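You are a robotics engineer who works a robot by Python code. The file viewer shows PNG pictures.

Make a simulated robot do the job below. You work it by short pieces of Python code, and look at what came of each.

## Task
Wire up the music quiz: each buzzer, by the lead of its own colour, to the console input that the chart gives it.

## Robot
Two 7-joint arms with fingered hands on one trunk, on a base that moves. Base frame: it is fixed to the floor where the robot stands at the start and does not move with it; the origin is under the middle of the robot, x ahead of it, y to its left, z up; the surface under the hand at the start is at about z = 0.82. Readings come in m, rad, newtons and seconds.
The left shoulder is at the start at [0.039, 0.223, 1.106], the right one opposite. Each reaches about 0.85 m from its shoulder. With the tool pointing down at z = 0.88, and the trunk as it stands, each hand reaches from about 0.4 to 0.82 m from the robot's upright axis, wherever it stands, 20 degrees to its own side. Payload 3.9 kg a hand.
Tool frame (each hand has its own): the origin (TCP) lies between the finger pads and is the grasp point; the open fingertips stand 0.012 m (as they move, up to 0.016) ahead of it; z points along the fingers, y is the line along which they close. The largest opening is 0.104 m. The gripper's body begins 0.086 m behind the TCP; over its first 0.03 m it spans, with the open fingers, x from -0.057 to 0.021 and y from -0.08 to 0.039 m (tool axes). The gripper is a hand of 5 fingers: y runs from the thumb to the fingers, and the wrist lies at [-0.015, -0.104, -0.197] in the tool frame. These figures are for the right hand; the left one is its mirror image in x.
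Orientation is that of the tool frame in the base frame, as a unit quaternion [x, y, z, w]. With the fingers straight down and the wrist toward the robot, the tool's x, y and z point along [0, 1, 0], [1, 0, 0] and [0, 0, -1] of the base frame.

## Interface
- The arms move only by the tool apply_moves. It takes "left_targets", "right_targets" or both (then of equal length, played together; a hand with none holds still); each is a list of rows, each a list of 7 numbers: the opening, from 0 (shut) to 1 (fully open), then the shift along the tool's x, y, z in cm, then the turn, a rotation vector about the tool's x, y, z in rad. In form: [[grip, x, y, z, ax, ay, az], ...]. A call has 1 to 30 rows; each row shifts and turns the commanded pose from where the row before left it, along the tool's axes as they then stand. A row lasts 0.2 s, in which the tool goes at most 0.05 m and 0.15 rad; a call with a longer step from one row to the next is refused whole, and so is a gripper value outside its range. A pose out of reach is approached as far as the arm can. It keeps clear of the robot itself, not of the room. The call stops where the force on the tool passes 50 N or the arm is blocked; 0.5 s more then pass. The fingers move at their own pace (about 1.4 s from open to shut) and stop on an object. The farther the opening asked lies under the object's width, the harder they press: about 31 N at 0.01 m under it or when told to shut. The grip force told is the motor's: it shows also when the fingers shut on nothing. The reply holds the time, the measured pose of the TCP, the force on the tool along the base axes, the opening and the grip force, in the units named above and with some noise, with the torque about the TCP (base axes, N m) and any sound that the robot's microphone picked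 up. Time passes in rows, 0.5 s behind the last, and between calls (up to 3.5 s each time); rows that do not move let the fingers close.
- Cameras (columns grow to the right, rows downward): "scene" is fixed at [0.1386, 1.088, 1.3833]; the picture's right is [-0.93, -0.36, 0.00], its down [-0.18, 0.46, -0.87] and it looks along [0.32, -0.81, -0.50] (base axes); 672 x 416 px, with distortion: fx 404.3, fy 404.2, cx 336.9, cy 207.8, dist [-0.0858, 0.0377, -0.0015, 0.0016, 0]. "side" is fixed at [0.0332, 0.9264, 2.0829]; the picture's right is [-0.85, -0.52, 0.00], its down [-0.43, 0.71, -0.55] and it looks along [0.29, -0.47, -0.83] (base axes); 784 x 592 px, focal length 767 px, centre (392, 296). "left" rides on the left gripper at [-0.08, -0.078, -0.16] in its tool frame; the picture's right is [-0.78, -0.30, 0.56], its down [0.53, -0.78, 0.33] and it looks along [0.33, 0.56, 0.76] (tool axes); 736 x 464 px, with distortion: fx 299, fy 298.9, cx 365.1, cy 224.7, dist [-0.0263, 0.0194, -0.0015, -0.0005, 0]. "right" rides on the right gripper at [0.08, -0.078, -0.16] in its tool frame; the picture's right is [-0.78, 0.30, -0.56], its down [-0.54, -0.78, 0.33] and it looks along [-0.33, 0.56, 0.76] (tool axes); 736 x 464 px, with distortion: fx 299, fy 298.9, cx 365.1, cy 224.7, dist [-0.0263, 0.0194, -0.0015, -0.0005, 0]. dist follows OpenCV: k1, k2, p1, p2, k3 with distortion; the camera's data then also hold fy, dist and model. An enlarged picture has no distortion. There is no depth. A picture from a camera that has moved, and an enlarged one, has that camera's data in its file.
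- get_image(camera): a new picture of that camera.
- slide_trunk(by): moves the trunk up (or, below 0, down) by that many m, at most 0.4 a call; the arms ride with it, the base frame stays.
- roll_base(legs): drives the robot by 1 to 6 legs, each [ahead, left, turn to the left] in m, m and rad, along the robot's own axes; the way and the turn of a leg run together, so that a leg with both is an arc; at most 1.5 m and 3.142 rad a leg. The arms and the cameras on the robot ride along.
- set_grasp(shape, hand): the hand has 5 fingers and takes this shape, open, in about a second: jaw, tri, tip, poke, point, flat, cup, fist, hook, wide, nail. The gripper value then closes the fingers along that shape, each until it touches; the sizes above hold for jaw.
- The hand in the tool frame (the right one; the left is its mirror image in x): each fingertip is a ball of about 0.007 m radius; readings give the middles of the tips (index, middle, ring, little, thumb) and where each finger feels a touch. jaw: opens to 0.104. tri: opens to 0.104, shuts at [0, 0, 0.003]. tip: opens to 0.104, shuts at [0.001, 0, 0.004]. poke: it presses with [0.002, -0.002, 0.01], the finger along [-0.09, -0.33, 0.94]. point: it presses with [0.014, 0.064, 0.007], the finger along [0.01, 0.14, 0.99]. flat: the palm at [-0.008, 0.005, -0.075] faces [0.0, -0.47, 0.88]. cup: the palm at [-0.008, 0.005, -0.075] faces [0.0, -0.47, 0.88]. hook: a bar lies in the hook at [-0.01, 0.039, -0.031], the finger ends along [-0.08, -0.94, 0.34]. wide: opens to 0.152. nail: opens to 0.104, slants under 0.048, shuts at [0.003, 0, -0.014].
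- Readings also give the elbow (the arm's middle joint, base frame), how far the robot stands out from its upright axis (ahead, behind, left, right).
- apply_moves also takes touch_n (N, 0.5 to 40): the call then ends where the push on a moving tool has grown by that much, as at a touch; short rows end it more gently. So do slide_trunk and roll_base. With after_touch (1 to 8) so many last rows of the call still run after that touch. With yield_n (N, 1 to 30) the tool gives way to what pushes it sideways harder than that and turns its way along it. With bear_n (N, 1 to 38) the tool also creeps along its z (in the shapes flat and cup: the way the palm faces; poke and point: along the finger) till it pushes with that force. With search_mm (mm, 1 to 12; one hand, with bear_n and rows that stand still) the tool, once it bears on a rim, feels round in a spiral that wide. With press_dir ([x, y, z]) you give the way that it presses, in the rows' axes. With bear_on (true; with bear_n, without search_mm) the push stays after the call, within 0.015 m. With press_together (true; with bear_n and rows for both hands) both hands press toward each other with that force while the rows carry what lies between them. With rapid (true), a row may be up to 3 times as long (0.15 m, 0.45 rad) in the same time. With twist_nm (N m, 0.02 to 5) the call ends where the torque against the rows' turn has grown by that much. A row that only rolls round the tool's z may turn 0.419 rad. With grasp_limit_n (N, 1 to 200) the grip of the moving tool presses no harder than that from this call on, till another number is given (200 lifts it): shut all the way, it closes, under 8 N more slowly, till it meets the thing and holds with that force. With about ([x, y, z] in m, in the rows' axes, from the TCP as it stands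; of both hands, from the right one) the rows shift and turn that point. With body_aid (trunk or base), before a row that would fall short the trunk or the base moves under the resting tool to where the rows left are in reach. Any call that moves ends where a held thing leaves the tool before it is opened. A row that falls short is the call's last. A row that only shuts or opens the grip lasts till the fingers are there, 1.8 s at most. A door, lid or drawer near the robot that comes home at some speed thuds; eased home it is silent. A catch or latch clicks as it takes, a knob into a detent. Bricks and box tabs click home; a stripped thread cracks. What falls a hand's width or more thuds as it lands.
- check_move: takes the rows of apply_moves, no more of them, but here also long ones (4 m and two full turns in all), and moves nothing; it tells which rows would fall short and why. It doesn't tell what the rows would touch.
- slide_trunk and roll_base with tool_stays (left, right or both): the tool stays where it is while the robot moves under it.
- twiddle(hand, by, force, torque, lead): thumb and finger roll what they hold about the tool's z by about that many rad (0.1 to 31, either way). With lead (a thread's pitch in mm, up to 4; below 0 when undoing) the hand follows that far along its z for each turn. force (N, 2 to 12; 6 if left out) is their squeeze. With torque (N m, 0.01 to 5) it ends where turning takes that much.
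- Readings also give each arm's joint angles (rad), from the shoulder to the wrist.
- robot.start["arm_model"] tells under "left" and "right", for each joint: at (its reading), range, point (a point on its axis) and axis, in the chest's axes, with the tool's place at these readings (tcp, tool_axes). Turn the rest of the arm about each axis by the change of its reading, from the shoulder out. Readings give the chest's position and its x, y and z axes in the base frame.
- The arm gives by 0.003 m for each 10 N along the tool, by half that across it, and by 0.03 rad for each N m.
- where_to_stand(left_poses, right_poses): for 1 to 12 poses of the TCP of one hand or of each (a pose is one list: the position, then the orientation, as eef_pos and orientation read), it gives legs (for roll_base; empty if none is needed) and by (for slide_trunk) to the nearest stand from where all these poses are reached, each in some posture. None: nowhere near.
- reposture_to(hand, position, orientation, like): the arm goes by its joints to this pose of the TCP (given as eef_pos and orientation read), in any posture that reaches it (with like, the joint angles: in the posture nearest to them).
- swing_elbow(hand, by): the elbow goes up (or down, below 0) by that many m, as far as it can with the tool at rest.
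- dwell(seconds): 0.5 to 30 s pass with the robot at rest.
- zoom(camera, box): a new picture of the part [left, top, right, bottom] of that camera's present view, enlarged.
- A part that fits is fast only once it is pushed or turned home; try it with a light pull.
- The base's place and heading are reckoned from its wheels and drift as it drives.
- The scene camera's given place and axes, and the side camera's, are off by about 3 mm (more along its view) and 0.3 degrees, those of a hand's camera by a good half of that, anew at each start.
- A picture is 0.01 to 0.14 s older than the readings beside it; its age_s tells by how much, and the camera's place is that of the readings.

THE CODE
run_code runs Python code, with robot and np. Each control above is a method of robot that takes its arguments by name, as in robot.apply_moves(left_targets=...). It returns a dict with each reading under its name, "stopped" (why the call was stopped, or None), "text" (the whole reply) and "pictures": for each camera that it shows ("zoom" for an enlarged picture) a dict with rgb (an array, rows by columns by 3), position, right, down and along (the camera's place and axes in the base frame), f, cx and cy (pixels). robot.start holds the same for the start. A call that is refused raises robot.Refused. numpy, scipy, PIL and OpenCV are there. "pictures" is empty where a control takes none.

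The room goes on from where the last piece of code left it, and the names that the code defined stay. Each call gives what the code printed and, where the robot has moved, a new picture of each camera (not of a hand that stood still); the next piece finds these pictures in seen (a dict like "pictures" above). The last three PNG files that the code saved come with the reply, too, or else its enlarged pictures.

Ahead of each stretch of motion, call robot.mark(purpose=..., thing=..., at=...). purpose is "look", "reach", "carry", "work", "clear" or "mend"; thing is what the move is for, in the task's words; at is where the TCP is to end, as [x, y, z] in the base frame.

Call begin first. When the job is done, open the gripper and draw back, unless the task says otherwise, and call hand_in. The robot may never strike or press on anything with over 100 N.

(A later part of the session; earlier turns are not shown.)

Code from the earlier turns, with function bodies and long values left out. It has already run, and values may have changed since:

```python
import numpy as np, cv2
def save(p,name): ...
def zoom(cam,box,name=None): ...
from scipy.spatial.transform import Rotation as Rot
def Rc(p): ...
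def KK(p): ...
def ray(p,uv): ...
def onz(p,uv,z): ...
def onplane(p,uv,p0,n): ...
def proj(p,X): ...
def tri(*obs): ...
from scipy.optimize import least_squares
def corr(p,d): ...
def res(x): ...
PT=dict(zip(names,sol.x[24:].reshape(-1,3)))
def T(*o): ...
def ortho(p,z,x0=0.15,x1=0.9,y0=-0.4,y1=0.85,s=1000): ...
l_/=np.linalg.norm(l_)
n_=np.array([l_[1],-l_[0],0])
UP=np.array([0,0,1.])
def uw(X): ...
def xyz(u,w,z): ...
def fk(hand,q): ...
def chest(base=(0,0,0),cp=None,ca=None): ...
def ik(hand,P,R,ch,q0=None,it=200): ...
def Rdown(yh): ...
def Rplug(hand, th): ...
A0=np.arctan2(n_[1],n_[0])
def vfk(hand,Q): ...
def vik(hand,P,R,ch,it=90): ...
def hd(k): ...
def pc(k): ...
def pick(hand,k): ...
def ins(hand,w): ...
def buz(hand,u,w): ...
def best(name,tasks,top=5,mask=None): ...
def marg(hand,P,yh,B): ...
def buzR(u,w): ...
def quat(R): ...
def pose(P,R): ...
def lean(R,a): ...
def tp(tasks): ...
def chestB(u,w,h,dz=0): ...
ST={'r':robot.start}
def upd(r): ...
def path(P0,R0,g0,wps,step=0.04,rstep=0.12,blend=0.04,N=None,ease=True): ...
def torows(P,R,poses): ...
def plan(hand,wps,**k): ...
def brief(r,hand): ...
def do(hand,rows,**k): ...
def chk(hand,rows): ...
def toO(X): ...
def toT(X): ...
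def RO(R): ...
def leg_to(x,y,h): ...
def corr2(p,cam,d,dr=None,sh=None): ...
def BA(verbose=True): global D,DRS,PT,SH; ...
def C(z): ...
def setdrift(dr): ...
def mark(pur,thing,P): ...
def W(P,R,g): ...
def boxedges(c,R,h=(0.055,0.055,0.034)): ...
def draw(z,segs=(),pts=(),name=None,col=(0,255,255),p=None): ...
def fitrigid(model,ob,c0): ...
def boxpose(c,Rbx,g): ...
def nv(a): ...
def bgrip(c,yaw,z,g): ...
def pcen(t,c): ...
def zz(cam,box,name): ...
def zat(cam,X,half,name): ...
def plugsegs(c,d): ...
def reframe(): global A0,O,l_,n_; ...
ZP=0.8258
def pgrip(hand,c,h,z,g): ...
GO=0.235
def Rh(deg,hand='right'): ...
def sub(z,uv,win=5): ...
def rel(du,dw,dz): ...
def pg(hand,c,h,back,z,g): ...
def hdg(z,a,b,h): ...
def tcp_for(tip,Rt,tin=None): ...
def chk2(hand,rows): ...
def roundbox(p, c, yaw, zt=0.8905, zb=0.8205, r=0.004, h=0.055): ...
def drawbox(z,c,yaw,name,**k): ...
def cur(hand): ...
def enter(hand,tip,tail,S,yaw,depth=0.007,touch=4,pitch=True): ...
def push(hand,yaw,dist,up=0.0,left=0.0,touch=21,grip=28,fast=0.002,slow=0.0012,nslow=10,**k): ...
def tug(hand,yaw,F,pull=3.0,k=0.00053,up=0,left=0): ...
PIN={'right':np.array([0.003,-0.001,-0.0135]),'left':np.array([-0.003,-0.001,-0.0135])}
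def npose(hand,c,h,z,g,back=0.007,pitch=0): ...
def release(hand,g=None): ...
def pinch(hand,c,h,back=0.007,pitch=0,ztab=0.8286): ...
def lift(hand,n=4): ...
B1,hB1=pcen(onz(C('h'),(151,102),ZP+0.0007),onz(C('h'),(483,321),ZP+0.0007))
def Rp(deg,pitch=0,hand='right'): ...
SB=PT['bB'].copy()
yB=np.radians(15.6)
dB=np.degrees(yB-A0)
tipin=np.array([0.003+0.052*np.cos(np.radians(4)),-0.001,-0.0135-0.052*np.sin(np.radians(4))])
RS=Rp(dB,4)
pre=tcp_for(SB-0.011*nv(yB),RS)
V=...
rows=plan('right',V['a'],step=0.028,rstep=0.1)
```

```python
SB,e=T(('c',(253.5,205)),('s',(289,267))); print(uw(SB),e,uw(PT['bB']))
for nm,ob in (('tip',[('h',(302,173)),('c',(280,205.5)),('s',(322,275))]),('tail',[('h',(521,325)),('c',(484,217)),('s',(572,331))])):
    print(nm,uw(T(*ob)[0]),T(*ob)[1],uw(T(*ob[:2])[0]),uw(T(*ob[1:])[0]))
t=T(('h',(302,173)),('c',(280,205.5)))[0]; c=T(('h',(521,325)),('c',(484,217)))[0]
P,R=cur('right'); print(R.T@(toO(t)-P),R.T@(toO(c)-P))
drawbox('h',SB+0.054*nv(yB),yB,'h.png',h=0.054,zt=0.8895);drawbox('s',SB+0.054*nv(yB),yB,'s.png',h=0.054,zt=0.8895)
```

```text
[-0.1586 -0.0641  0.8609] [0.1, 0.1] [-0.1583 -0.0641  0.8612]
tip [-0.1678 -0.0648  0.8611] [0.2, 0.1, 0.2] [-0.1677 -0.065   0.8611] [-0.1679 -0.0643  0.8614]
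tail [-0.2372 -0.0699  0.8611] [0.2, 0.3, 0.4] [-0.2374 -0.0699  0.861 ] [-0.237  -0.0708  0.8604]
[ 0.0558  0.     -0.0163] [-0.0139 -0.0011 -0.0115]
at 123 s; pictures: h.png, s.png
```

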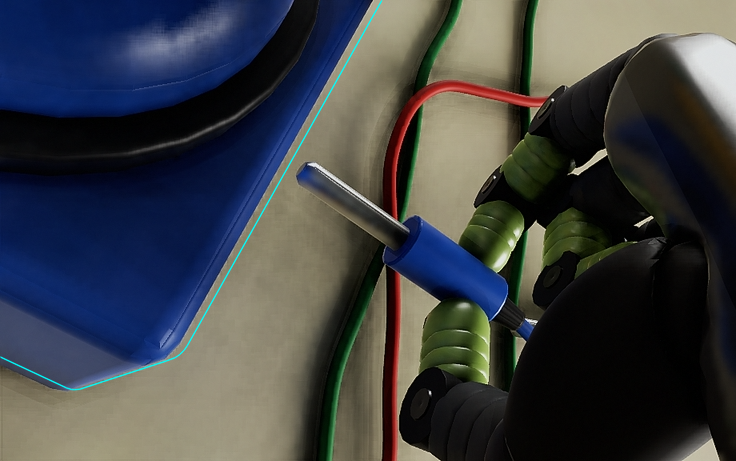

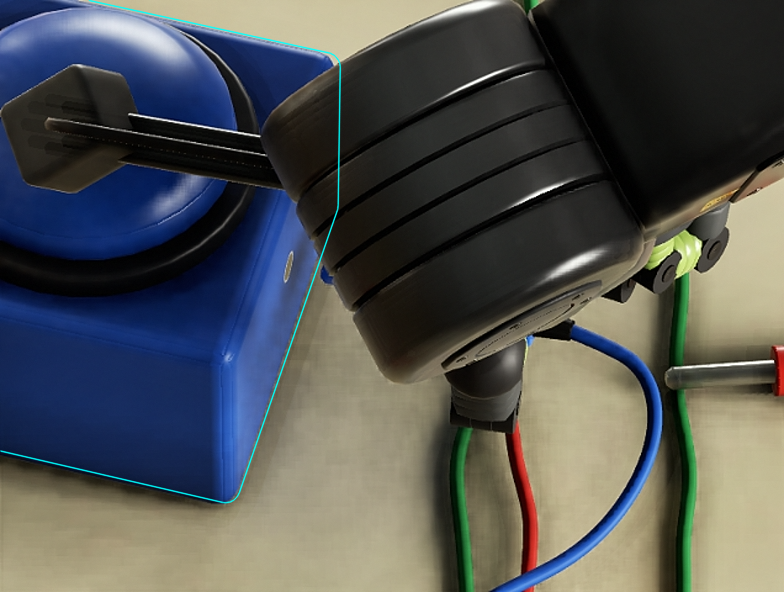

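```python
P,R=cur('right'); arm=P-toO(t); a=nv(yB); ps=[]
gap=(SB-t)@a
for s in np.linspace(0,gap+0.0095,8)[1:]: ps.append((toO(t+s*a)+arm,R,0))
cB0=SB+0.055*a; cB1=xyz(-0.0645,uw(cB0)[1]+0.0016,0.861); print(uw(cB0))
for f in np.linspace(0,1,13)[1:]:
    y=yB+(A0-yB)*f; cc=cB0+(cB1-cB0)*f; Q=Rot.from_euler('z',y-yB).as_matrix()
    tp_=cc-(0.055-0.0095)*nv(y); tp_[2]=t[2]
    ps.append((toO(tp_)+Q@arm,Q@R,0))
mark('work','blue lead plug into blue buzzer',toO(xyz(-0.145,-0.058,0.848)))
r=do('right',torows(P,R,ps),touch_n=7); print(r['right_fingertips'],r.get('right_touch'))
X=xyz(-0.11,-0.058,0.865); zat('scene',X,35,'c'); zat('side',X,50,'s')
```

```text
[-0.1038 -0.0596  0.8609]
right t 127.1 stop None pos [0.5022 0.1481 0.8466] uwz [-0.1649 -0.0612  0.8466] F [-3.7, -0.7, -0.1] Tq [-0.03, -0.07, 0.03] w 0.0078 gf 10.9 q [1.967, 1.564, -2.089, 1.967, -2.068, 1.874, -0.822]
   > right joints allow a turn about the tool's z of: [4.189, -1.745]
[[0.0047, 0.0099, -0.0145], [-0.0087, -0.0025, -0.0575], [-0.0254, -0.0039, -0.0647], [-0.0368, -0.0049, -0.0696], [0.0024, -0.0138, -0.0152]] [[0.0032, 0.0054, -0.0138], None, None, None, [0.0033, -0.0075, -0.0148]]
at 127 s; pictures: scene, right, side, 323_zoom.png, 325_zoom.png
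```

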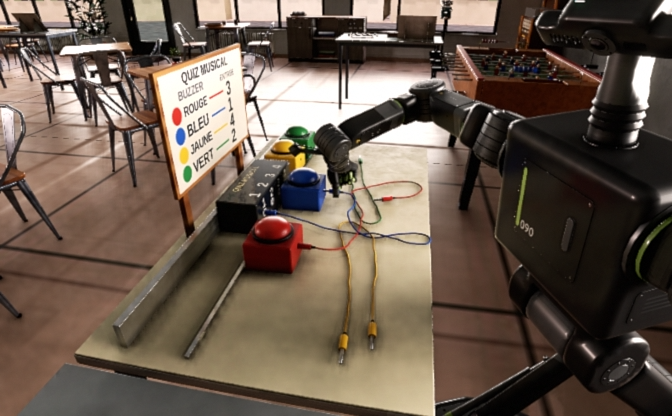

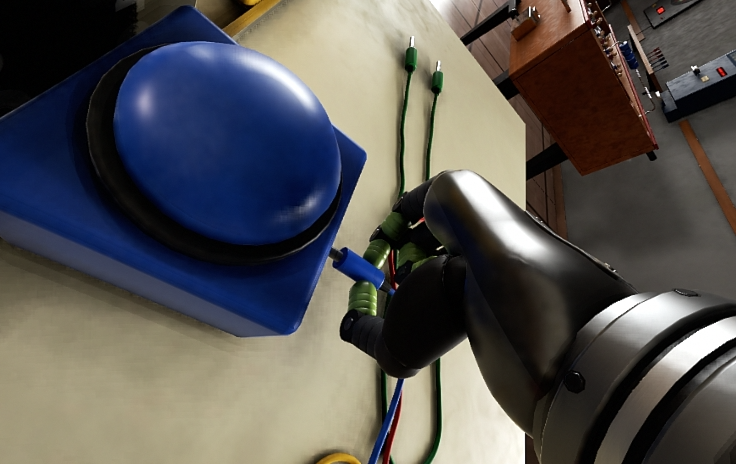

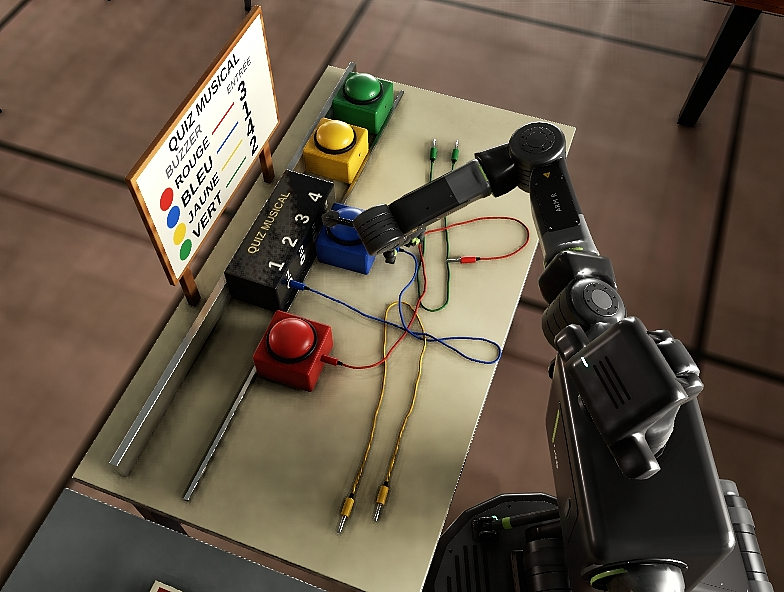

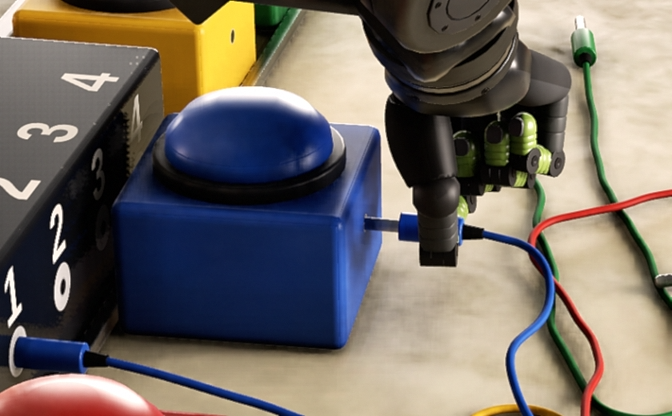

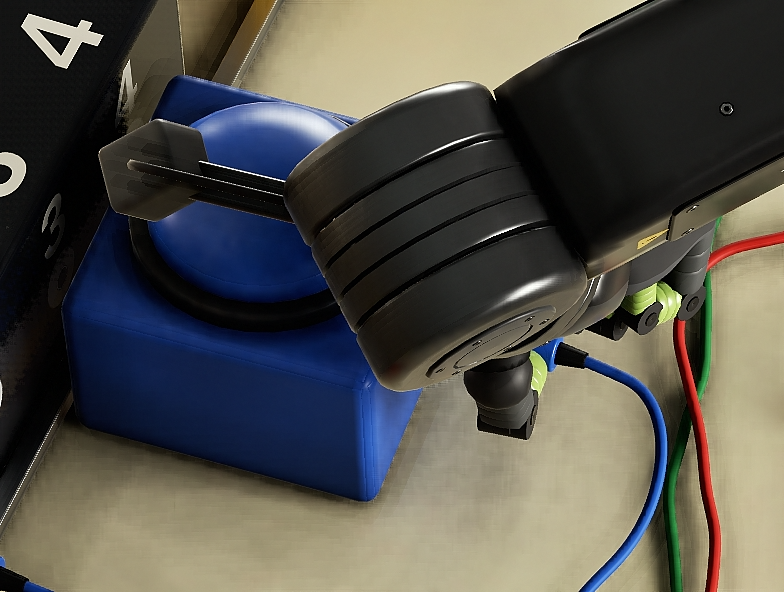

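```python
print(hdg('s',(362,500),(86,427),0.8205),hdg('c',(335,348),(122,334),0.8205))
S2=onz(C('c'),(367,223),0.8612); c,e=T(('c',(483,233)),('s',(586,360))); print(uw(S2),uw(c),e)
print(uw(onz(C('s'),(80,424),0.822)))
```

```text
2.667050758317045 3.1899621105995952
[-0.1225 -0.0576  0.8612] [-0.1786 -0.0597  0.8601] [0.0, 0.0]
[-0.0161 -0.0003  0.822 ]
at 127 s; pictures: none, as the robot has not moved
```

```python
r=push('right',A0,0.028,up=0.002,left=0.0078,touch=21,grip=31,fast=0.0015)
zat('scene',xyz(-0.11,-0.058,0.865),35,'c')
```

```text
right t 131.9 stop None pos [0.5225 0.16   0.8487] uwz [-0.1426 -0.0536  0.8487] F [-16.2, -8.3, 1.3] Tq [0.11, -0.24, -0.13] w 0.0072 gf 31.2 q [1.943, 1.478, -2.077, 1.871, -2.028, 1.854, -0.819]
   > right joints allow a turn about the tool's z of: [4.189, -1.745]
   > heard: snap
[[0.0026, 0.01, -0.0139], [-0.0082, -0.0017, -0.0593], [-0.0254, -0.0039, -0.0647], [-0.0368, -0.0049, -0.0696], [0.0013, -0.0112, -0.0158]] [[0.003, 0.0067, -0.0138], None, None, None, [0.0011, -0.0073, -0.0151]]
at 132 s; pictures: scene, right, side, 330_zoom.png
```

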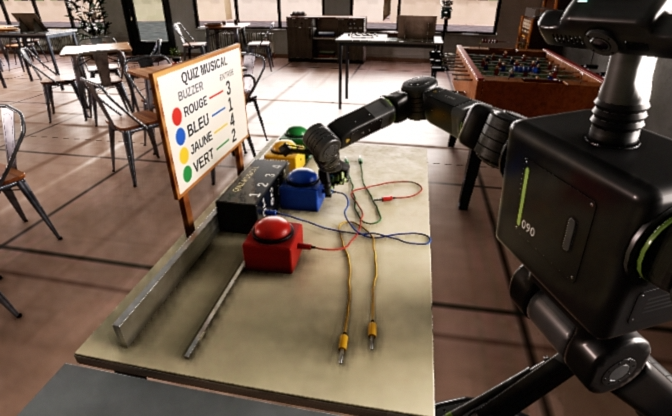

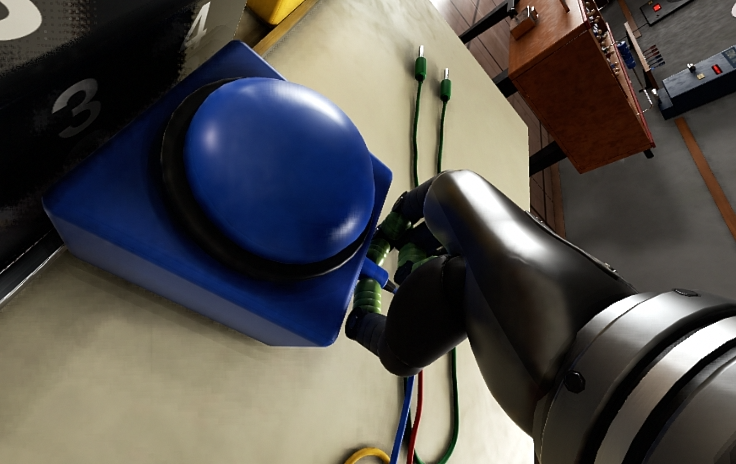

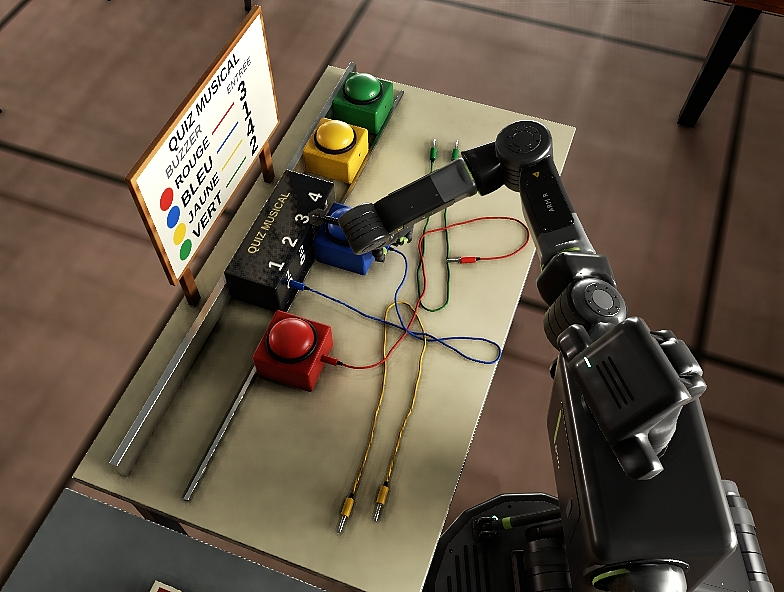

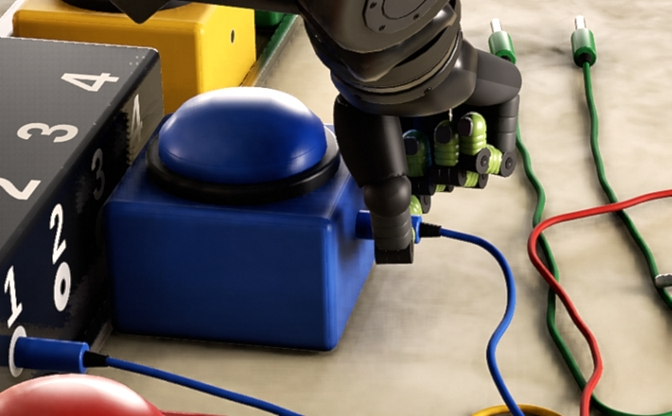

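```python
P,R=cur('right')
wp=[(P+rel(-0.009,-0.003,0),R,0),(P+rel(-0.122,-0.004,0),R,0)]
rows=torows(P,R,path(P,R,0,wp,step=0.011,blend=0.005))
if chk2('right',rows):
    mark('work','blue buzzer drawn clear of inputs 3 and 4',P+rel(-0.113,-0.002,0))
    r=do('right',rows,touch_n=None) if False else do('right',rows); print(r['right_fingertips'],r.get('right_touch'))
    zat('scene',xyz(-0.24,-0.07,0.85),45,'c'); zat('side',xyz(-0.24,-0.07,0.85),70,'s')
```

```text
14 every row is in reach
right t 135.0 stop None pos [0.4109 0.1331 0.8494] uwz [-0.2574 -0.0575  0.8494] F [1.0, 0.2, -1.6] Tq [-0.01, 0.04, -0.02] w 0.006 gf 30.9 q [1.847, 1.791, -1.969, 2.304, -2.108, 1.981, -0.721]
   > right joints allow a turn about the tool's z of: [6.283, -1.745]
[[0.0046, 0.0093, -0.0133], [-0.0082, -0.0017, -0.0593], [-0.0254, -0.0039, -0.0647], [-0.0368, -0.0049, -0.0696], [0.0019, -0.0106, -0.0145]] [[0.0039, 0.0068, -0.0138], None, None, None, [0.0014, -0.007, -0.0148]]
at 135 s; pictures: scene, right, side, 336_zoom.png, 338_zoom.png
```

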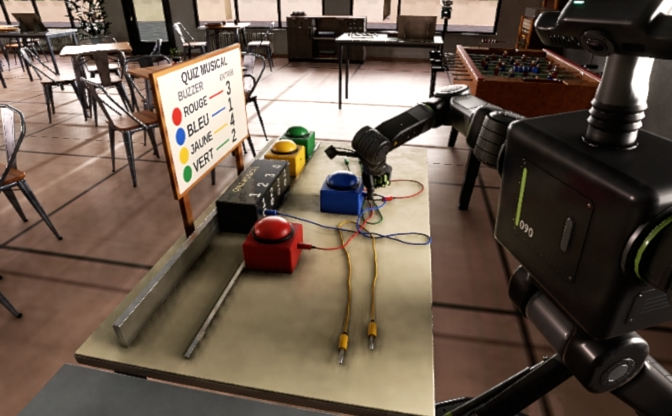

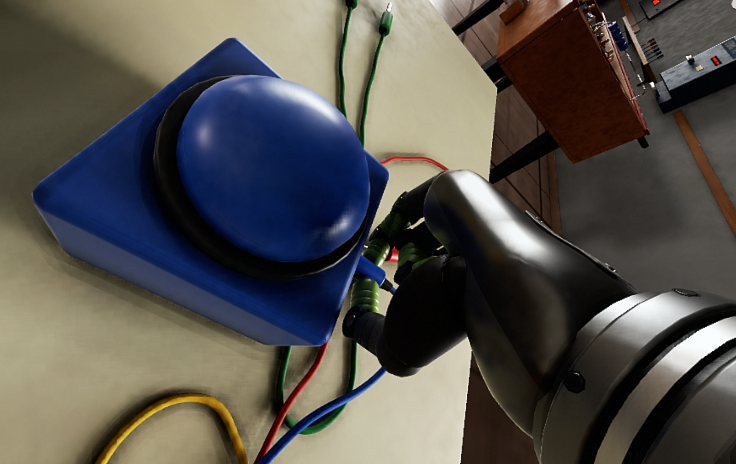

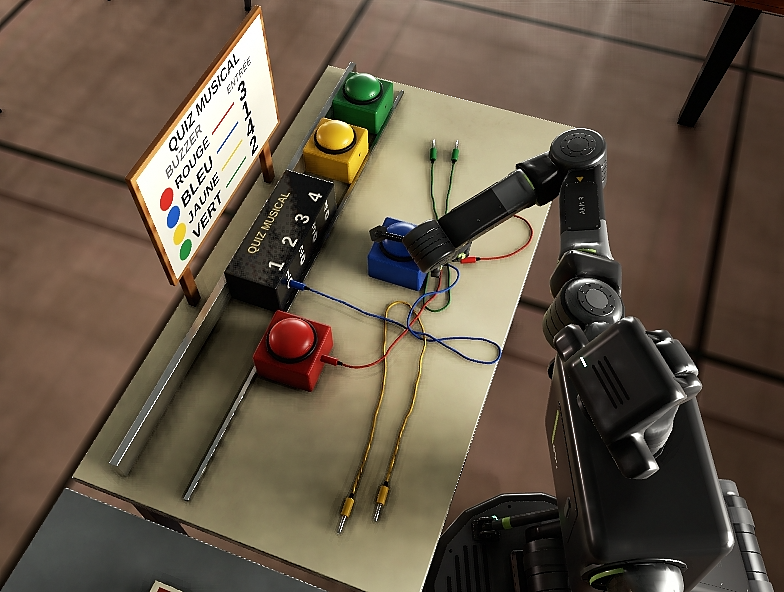

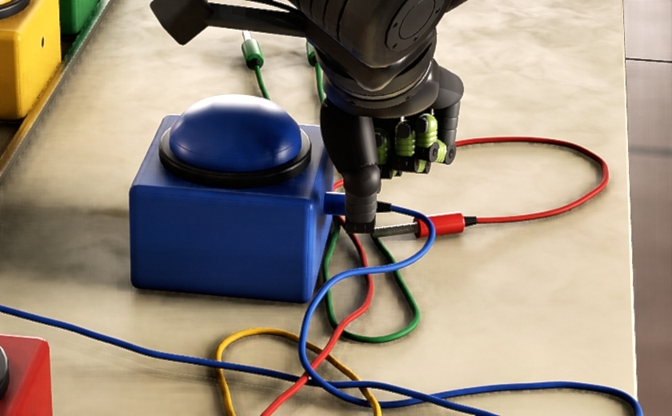

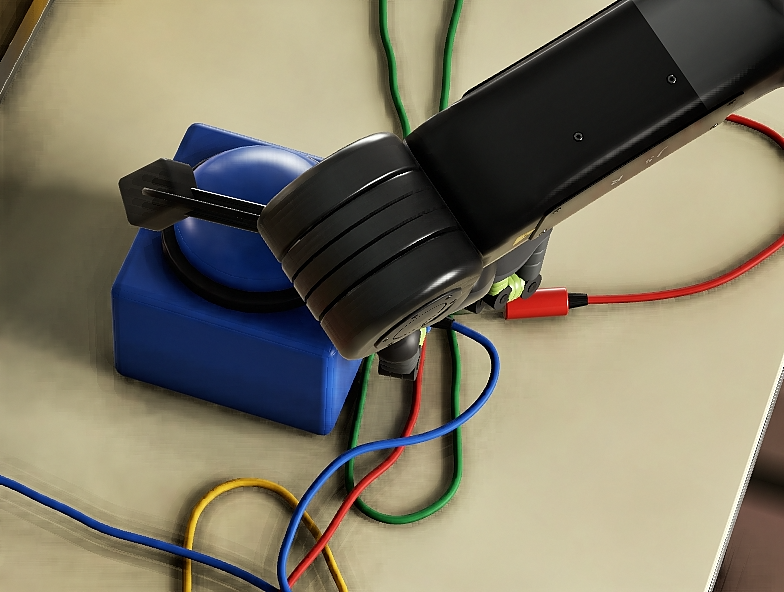

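```python
R2t=onz(C('c'),(374,233),ZP); R2c,e=T(('c',(476,220)),('s',(587,300))); print(uw(R2t),uw(R2c),e,uw(onz(C('s'),(506,305),ZP)))
R2,hR2=pcen(R2t,R2c); print(uw(R2),np.degrees(hR2-A0))
print('blue',hdg('s',(322,434),(118,374),0.8205),uw(onz(C('s'),(328,432),0.8215)),uw(onz(C('s'),(115,372),0.8215)))
zat('side',xyz(-0.29,0.44,0.826),40,'sy'); zat('scene',xyz(-0.29,0.44,0.826),35,'cy')
print(uw(toT(np.r_[ST['r']['robot x, y, heading'][:2],0])))
```

```text
[-0.261  -0.0901  0.8258] [-0.3229 -0.1182  0.8265] [0.3, 0.3] [-0.2869 -0.1023  0.8258]
[-0.3011 -0.1083  0.8262] 24.411865977525114
blue 0.8515578636915365 [-0.2304 -0.0059  0.8215] [-0.1241 -0.0029  0.8215]
[-0.6512  0.3307  0.    ]
at 135 s; pictures: 341_zoom.png, 343_zoom.png
```

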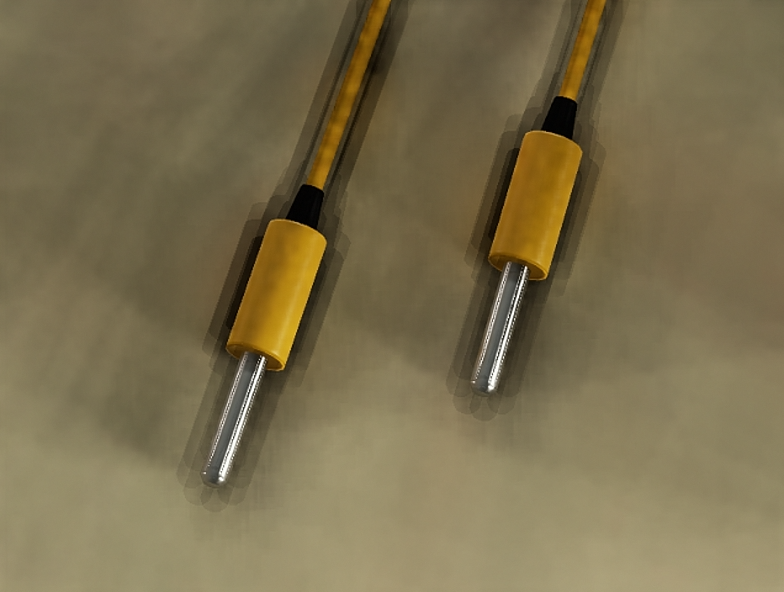

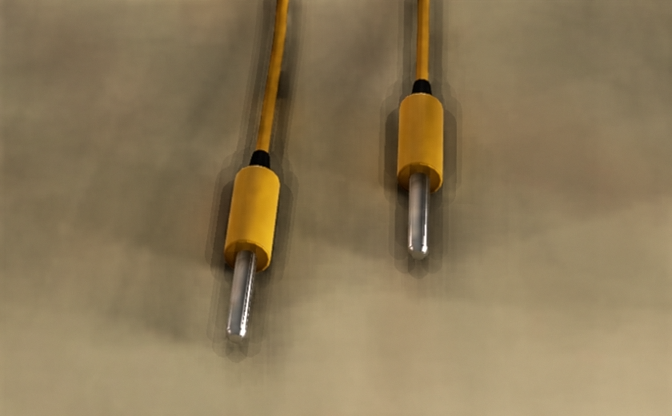

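```python
Y1,hY1=pcen(T(('sy',(212,483)),('cy',(236,337)))[0],T(('sy',(313,188)),('cy',(262,152)))[0]); Y2,hY2=pcen(T(('sy',(483,391)),('cy',(417,256)))[0],T(('sy',(566,99)),('cy',(422,81)))[0])
print(uw(Y1),np.degrees(hY1-A0),uw(Y2),np.degrees(hY2-A0))
P,R=cur('right')
wpR=[(P+rel(-0.003,0,0.035),R,GO),npose('right',R2+0.015*nv(hR2),hR2,0.895,GO),npose('right',R2,hR2,0.8286,GO)]
chk2('right',plan('right',wpR))
for pt in(-6,): 
    wpR=[(P+rel(-0.003,0,0.035),R,GO),npose('right',R2+0.015*nv(hR2),hR2,0.895,GO,pitch=pt),npose('right',R2,hR2,0.8286,GO,pitch=pt)]; chk2('right',plan('right',wpR))
UB=np.array([(u,w,h) for u in (-0.75,-0.72,-0.69,-0.66,-0.63) for w in np.arange(-0.7,0.36,0.025) for h in np.radians(np.arange(-50,61,5))])
BB=np.array([np.r_[xyz(u,w,0)[:2],h] for u,w,h in UB])
def pk(c,h,hand='right'): return [(hand,c-0.01*nv(h),h+(-np.pi/2 if hand=='right' else np.pi/2))]
tasks=pk(R2,hR2)+ins('right',-0.03)+ins('right',-0.09)+ins('right',-0.272)+pk(Y1,hY1)+pk(Y2,hY2)+[('right',xyz(-0.26,-0.056,0),A0-np.pi/2)]
best('rest',tasks,6)
i=np.array([np.r_[toT(np.r_[ST['r']['robot x, y, heading'][:2],0])[:2],0.596+DRS[1][2]]]); print([round(marg(h,P_,yh,i)[0],2) for h,P_,yh in tasks])
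```

```text
[-0.265   0.4482  0.8271] 93.24264131779113 [-0.3119  0.4082  0.826 ] 94.94060079908044
9 every row is in reach
9 every row is in reach
rest
   u -0.72 w 0.18 h 25: 0.08 [0.1  0.11 0.32 0.27 0.33 0.08 0.43 0.21 0.3  0.2 ]
   u -0.66 w 0.35 h 30: 0.07 [0.07 0.35 0.27 0.39 0.31 0.08 0.5  0.33 0.12 0.18]
   u -0.69 w 0.20 h 20: 0.06 [0.06 0.23 0.33 0.35 0.34 0.16 0.44 0.17 0.25 0.22]
   u -0.69 w 0.23 h 20: 0.05 [0.05 0.28 0.33 0.34 0.35 0.09 0.47 0.25 0.31 0.19]
   u -0.72 w 0.13 h 30: 0.05 [0.05 0.22 0.29 0.24 0.3  0.35 0.37 0.16 0.26 0.21]
   u -0.75 w 0.13 h 35: 0.04 [0.05 0.04 0.29 0.25 0.3  0.2  0.38 0.29 0.38 0.15]
[np.float64(-0.09), np.float64(0.31), np.float64(0.21), np.float64(0.34), np.float64(0.26), np.float64(-0.3), np.float64(0.57), np.float64(0.33), np.float64(0.12), np.float64(0.15)]
at 135 s; pictures: scene, side
```

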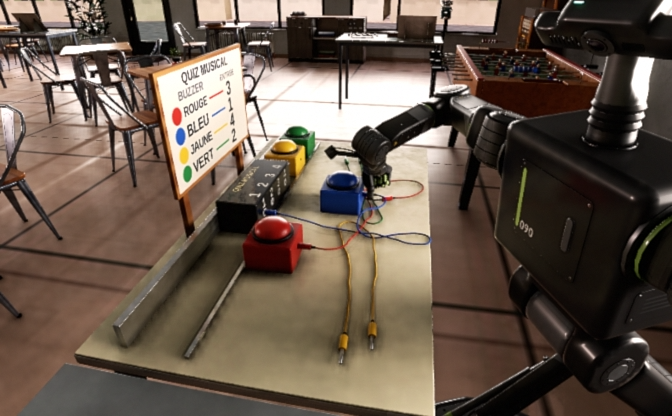

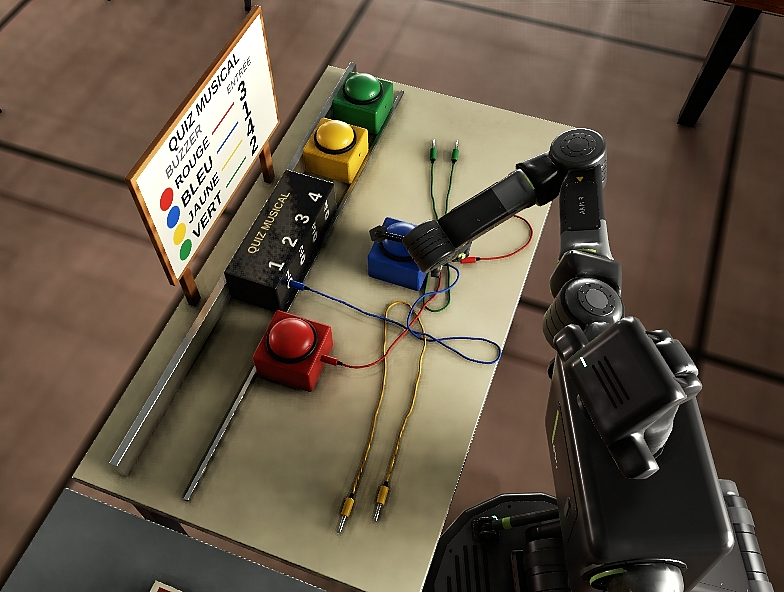

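```python
P,R,rows=release('right')
wp=[(P+rel(-0.004,0,0.033),R,GO),npose('right',R2+0.012*nv(hR2),hR2,0.892,GO),npose('right',R2,hR2,0.848,GO)]
rows+=torows(P,R,path(P,R,GO,wp,step=0.02,rstep=0.08,blend=0.025))
if chk2('right',rows):
    mark('reach','red lead plug',npose('right',R2,hR2,0.8286,GO)[0])
    r=do('right',rows); zat('right',R2,60,'h'); zat('scene',R2+[0,0,0.02],35,'c')
```

```text
14 every row is in reach
right t 139.2 stop None pos [0.3718 0.0667 0.8338] uwz [-0.309  -0.1146  0.8338] F [1.0, -0.1, -0.4] Tq [0.0, 0.0, -0.01] w 0.0243 gf 0.0 q [1.443, 2.238, -1.806, 2.468, -2.449, 1.417, -1.176]
   > right joints allow a turn about the tool's z of: [4.887, -2.967]
at 139 s; pictures: scene, right, side, 354_zoom.png, 356_zoom.png
```

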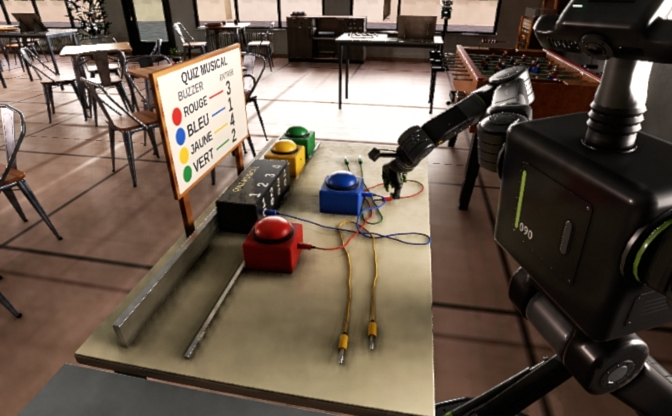

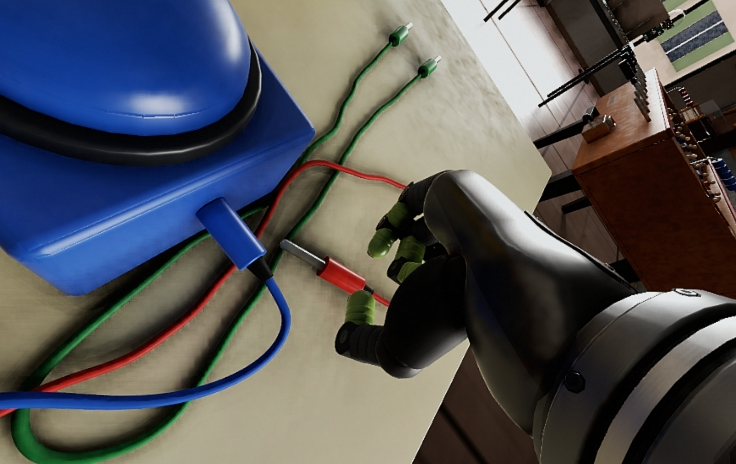

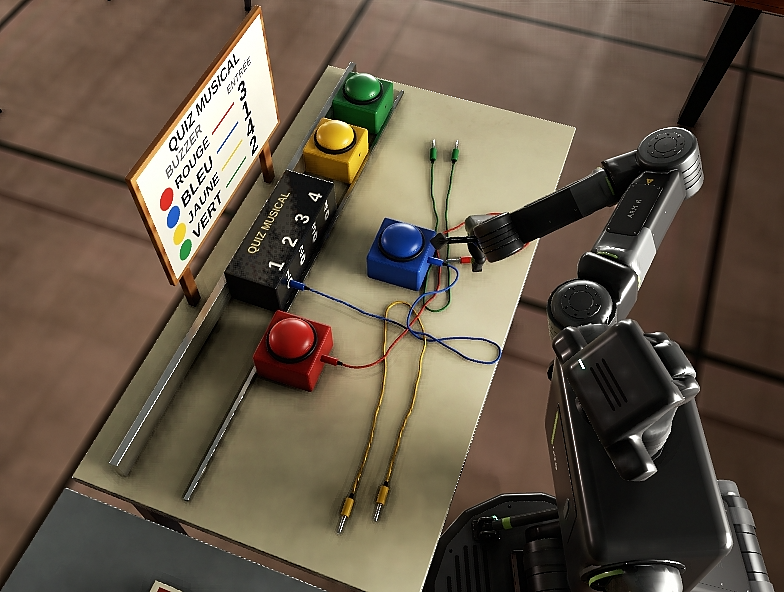

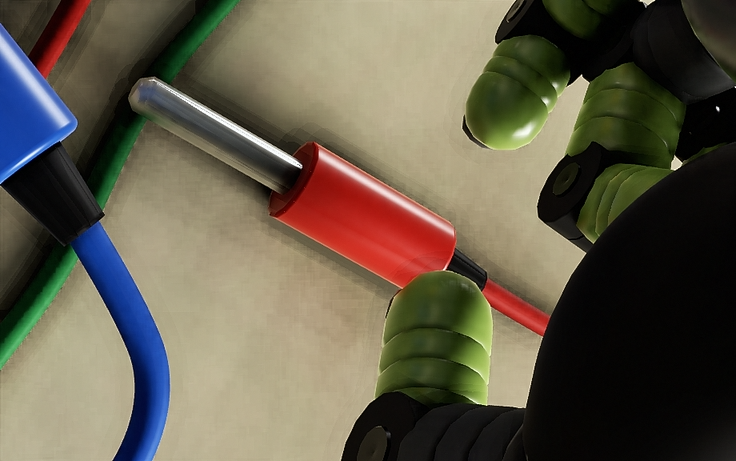

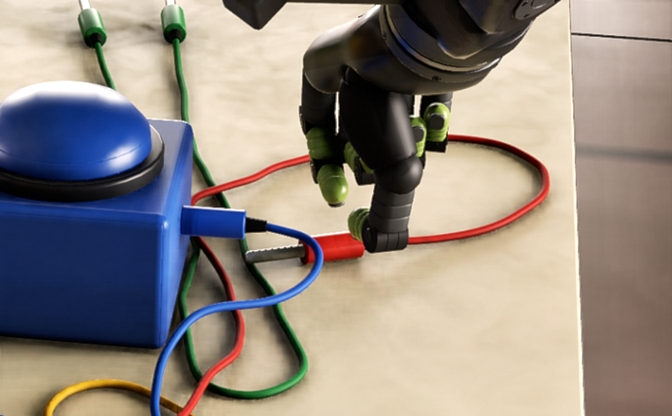

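```python
R2,hR2=pcen(onz(C('h'),(138,91),ZP+0.0007),onz(C('h'),(484,284),ZP+0.0007)); print(uw(R2),np.degrees(hR2-A0))
r=pinch('right',R2,hR2,back=0.008)
mark('carry','red lead plug to input 3',toO(xyz(-0.026,-0.03,0.848)))
r=lift('right',3)
zat('right',R2+[0,0,0.024],60,'h')
tipin=np.array([0.056,-0.001,-0.0135]); RS=Rp(0)
pre=tcp_for(PT['j3']-0.008*n_,RS); print(uw(pre))
V={'a':[W(xyz(-0.30,-0.135,0.875),Rp(22),0),W(xyz(-0.24,-0.195,0.885),Rp(10),0),W(xyz(-0.09,-0.19,0.885),Rp(0),0),W(xyz(-0.068,-0.12,0.872),Rp(0),0),W(pre+[0,0,0.004]-0.03*l_,RS,0),W(pre,RS,0)]}
chk2('right',plan('right',V['a'],step=0.028,rstep=0.1))
```

```text
[-0.2997 -0.1093  0.8265] 26.01019351643173
right t 140.1 stop None pos [0.3726 0.0643 0.8187] uwz [-0.3087 -0.1171  0.8187] F [-0.4, 0.5, 0.6] Tq [0.0, 0.01, 0.0] w 0.0243 gf 0.0 q [1.456, 2.232, -1.888, 2.449, -2.522, 1.363, -1.176]
   > right joints allow a turn about the tool's z of: [4.887, -2.967]
right t 142.5 stop None pos [0.3721 0.064  0.8139] uwz [-0.3093 -0.1173  0.8139] F [-1.2, 0.9, 4.1] Tq [-0.01, 0.02, 0.01] w 0.0088 gf 5.0 q [1.452, 2.224, -1.902, 2.442, -2.536, 1.354, -1.162]
   > right joints allow a turn about the tool's z of: [4.887, -2.967]
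[[0.0043, 0.01, -0.0135], [-0.0081, -0.003, -0.0547], [-0.0252, -0.0071, -0.0622], [-0.0359, -0.0075, -0.0683], [0.0015, -0.0137, -0.0147]] [[0.004, 0.0043, -0.0132], None, None, None, [0.0034, -0.0079, -0.0135]]
right t 143.5 stop None pos [0.3719 0.0651 0.8362] uwz [-0.3093 -0.1162  0.8362] F [0.1, -0.1, 0.4] Tq [-0.01, 0.02, -0.01] w 0.0086 gf 4.7 q [1.435, 2.262, -1.799, 2.471, -2.456, 1.382, -1.216]
   > right joints allow a turn about the tool's z of: [4.887, -2.967]
[[0.0043, 0.01, -0.0135], [-0.0075, -0.0023, -0.0564], [-0.0249, -0.0048, -0.0637], [-0.0367, -0.0054, -0.0686], [0.0015, -0.0137, -0.0147]] [[0.0038, 0.0046, -0.0134], None, None, None, [0.0029, -0.0078, -0.0138]]
[-0.0639 -0.0309  0.8477]
18 every row is in reach
at 143 s; pictures: scene, right, side, 364_zoom.png
```

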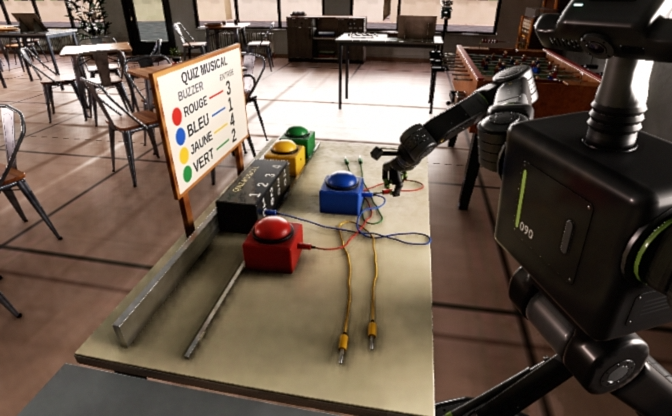

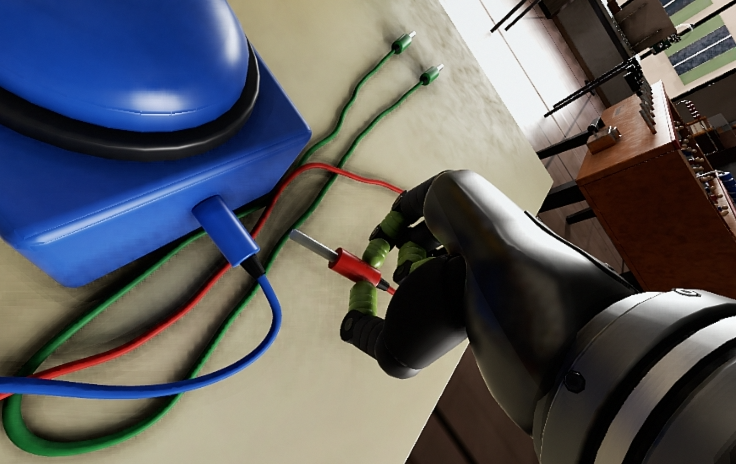

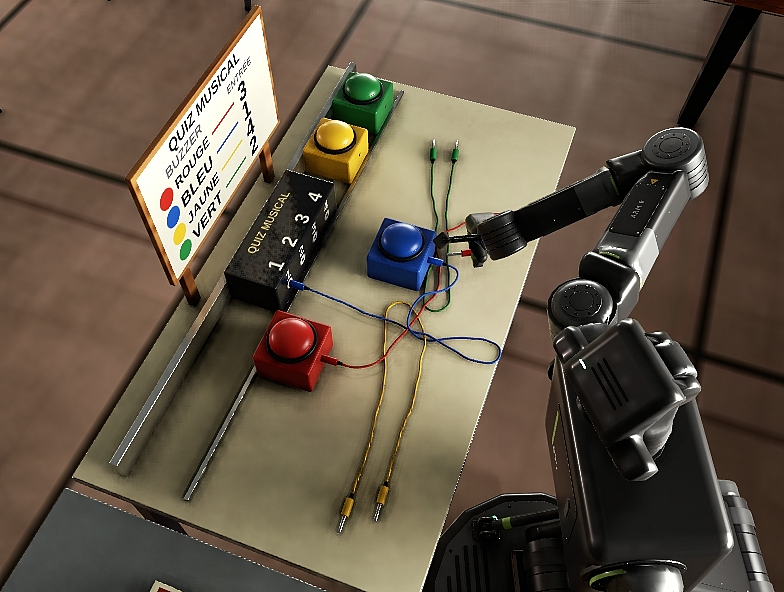

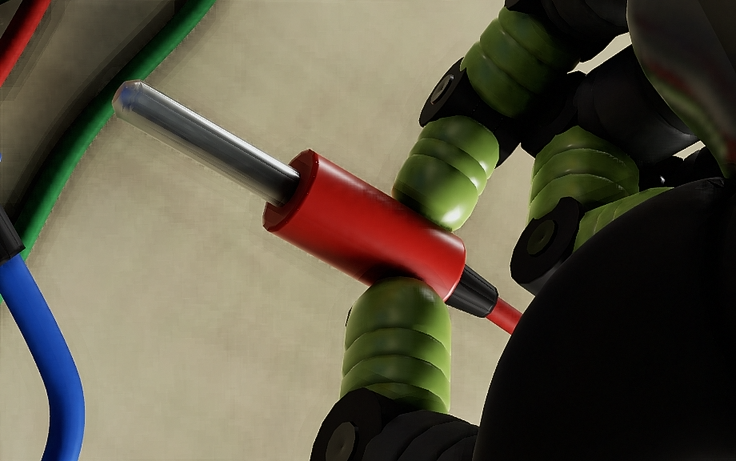

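```python
rows=plan('right',V['a'],step=0.026,rstep=0.1)
if chk2('right',rows):
    r=do('right',rows,grasp_limit_n=11); print(r['right_fingertips'],r.get('right_touch'))
    X=PT['j3']-0.03*n_; zat('right',X,105,'h'); zat('scene',X,25,'c'); zat('side',X,40,'s')
```

```text
20 every row is in reach
right t 147.8 stop None pos [0.5974 0.1975 0.8479] uwz [-0.0617 -0.032   0.8479] F [0.5, 0.3, -0.4] Tq [0.0, 0.02, 0.01] w 0.0068 gf 11.3 q [1.424, 1.304, -1.466, 1.62, -2.138, 1.855, -0.908]
   > right joints allow a turn about the tool's z of: [4.189, -1.745]
[[0.0045, 0.0096, -0.0125], [-0.0083, -0.0021, -0.0581], [-0.026, -0.005, -0.0663], [-0.0374, -0.0067, -0.0705], [0.0016, -0.0126, -0.0162]] [[0.0021, 0.0061, -0.0128], None, None, None, [0.0018, -0.0078, -0.0139]]
at 148 s; pictures: scene, right, side, 372_zoom.png, 374_zoom.png, 376_zoom.png
```

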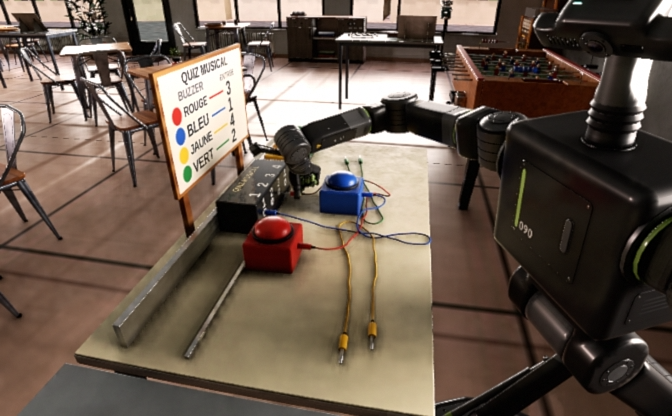

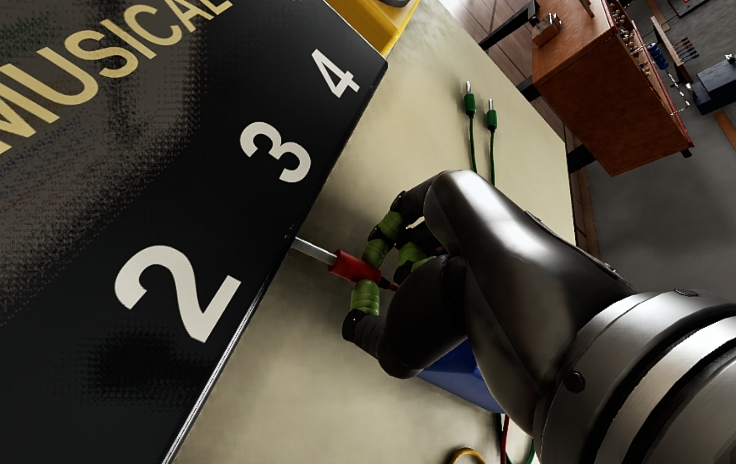

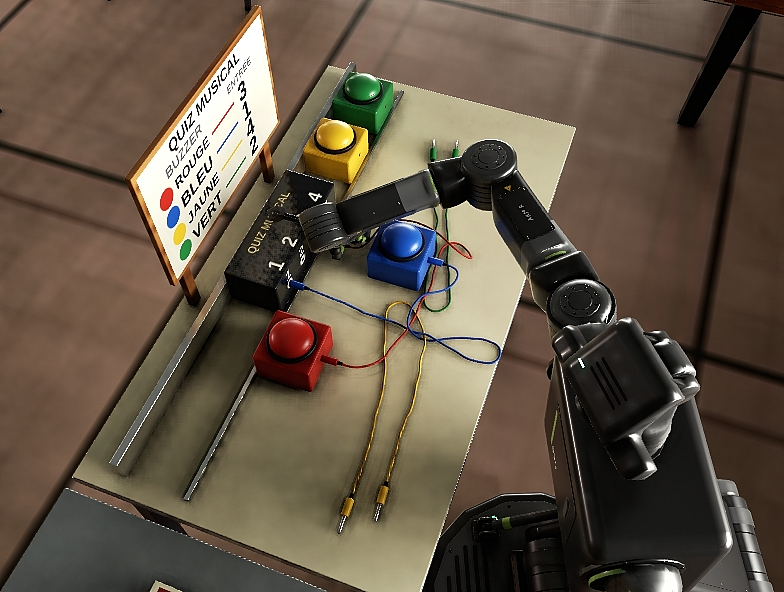

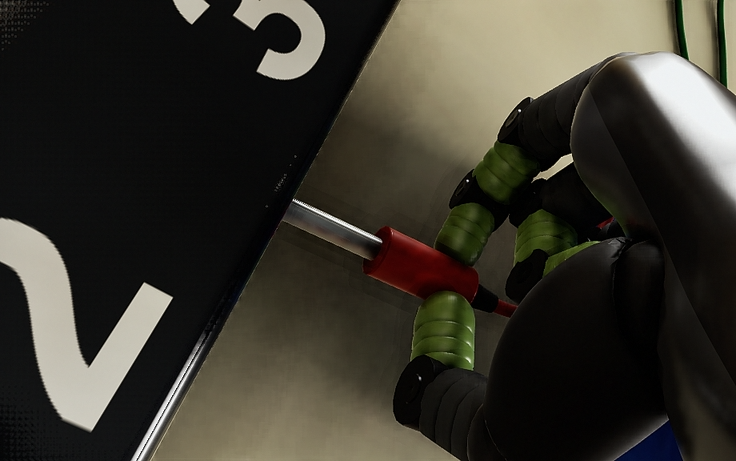

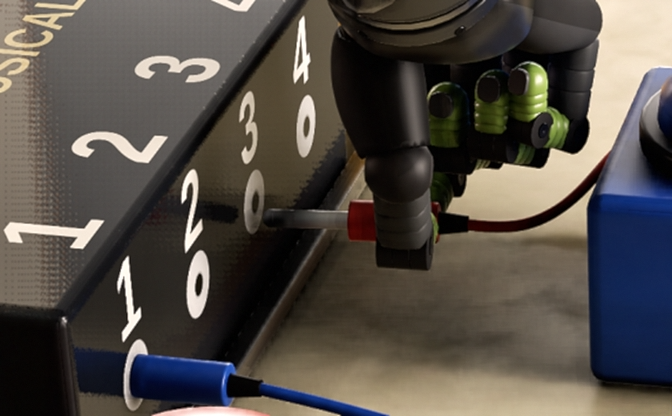

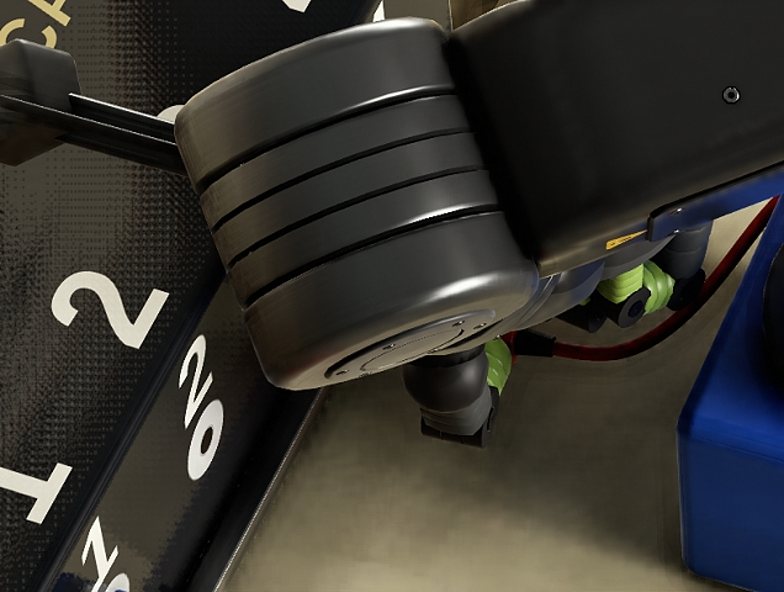

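```python
def fitplug(pts,lines,t0,h0):
    """pts: (zoom,uv,dist from tip); lines: (zoom,uv) on the axis"""
    def un(x): return x[:3],np.array([np.cos(x[3])*np.cos(x[4]),np.sin(x[3])*np.cos(x[4]),np.sin(x[4])])
    def res(x):
        t,d=un(x); r=[]
        for z,uv,s in pts: r+=list(proj(C(z),t-s*d)-uv)
        for z,uv in lines:
            a,b=proj(C(z),[t,t-0.07*d]); e=(b-a)/np.linalg.norm(b-a); v=np.array(uv)-a; r.append(e[0]*v[1]-e[1]*v[0])
        return np.array(r)
    s=least_squares(res,np.r_[t0,h0,0],x_scale=[1e-3]*3+[0.01]*2); t,d=un(s.x)
    print('tip',uw(t),'yaw %.1f pitch %.1f'%(np.degrees(s.x[3]-A0),np.degrees(s.x[4])),'res',np.round(s.fun,1)); return t,t-0.07*d
t,c=fitplug([('c',(264,218),0),('c',(468,224),0.07),('s',(555,347),0.07),('h',(497,306),0.07)],[('h',(287,211)),('h',(370,247)),('c',(349,220.5))],PT['j3']-0.005*n_,A0)
X,e=T(('c',(198,285)),('s',(205,439))); print('j2',uw(X),e,uw(PT['j2']))
S3=PT['j3']+(X-PT['j2']); print(uw(S3),proj(C('c'),S3),proj(C('c'),PT['j3']))
print(uw(T(('c',(468,224)),('s',(555,347)))[0]),uw(T(('c',(468,224)),('h',(497,306)))[0]))
X,e=T(('c',(168,137)),('s',(168,292))); print('digit2',uw(X),e,uw(onz(C('h'),(174,297),X[2])))
```

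```text
tip [-0.0052 -0.0229  0.8591] yaw 6.9 pitch -0.7 res [ 0.7  0.2  1.7 -1.7 -0.6  0.4 -1.8 -0.3  0.6 -1.3  0.6]
j2 [0.0006 0.0303 0.8612] [0.0, 0.0] [-0.      0.0301  0.8611]
[ 0.0007 -0.0297  0.8612] [253.6585 202.2484] [255.5669 202.1533]
[-0.0741 -0.0325  0.8585] [-0.0747 -0.031   0.86  ]
digit2 [0.01   0.0208 0.9093] [0.1, 0.1] [0.0095 0.0215 0.9093]
at 148 s; pictures: none, as the robot has not moved
```

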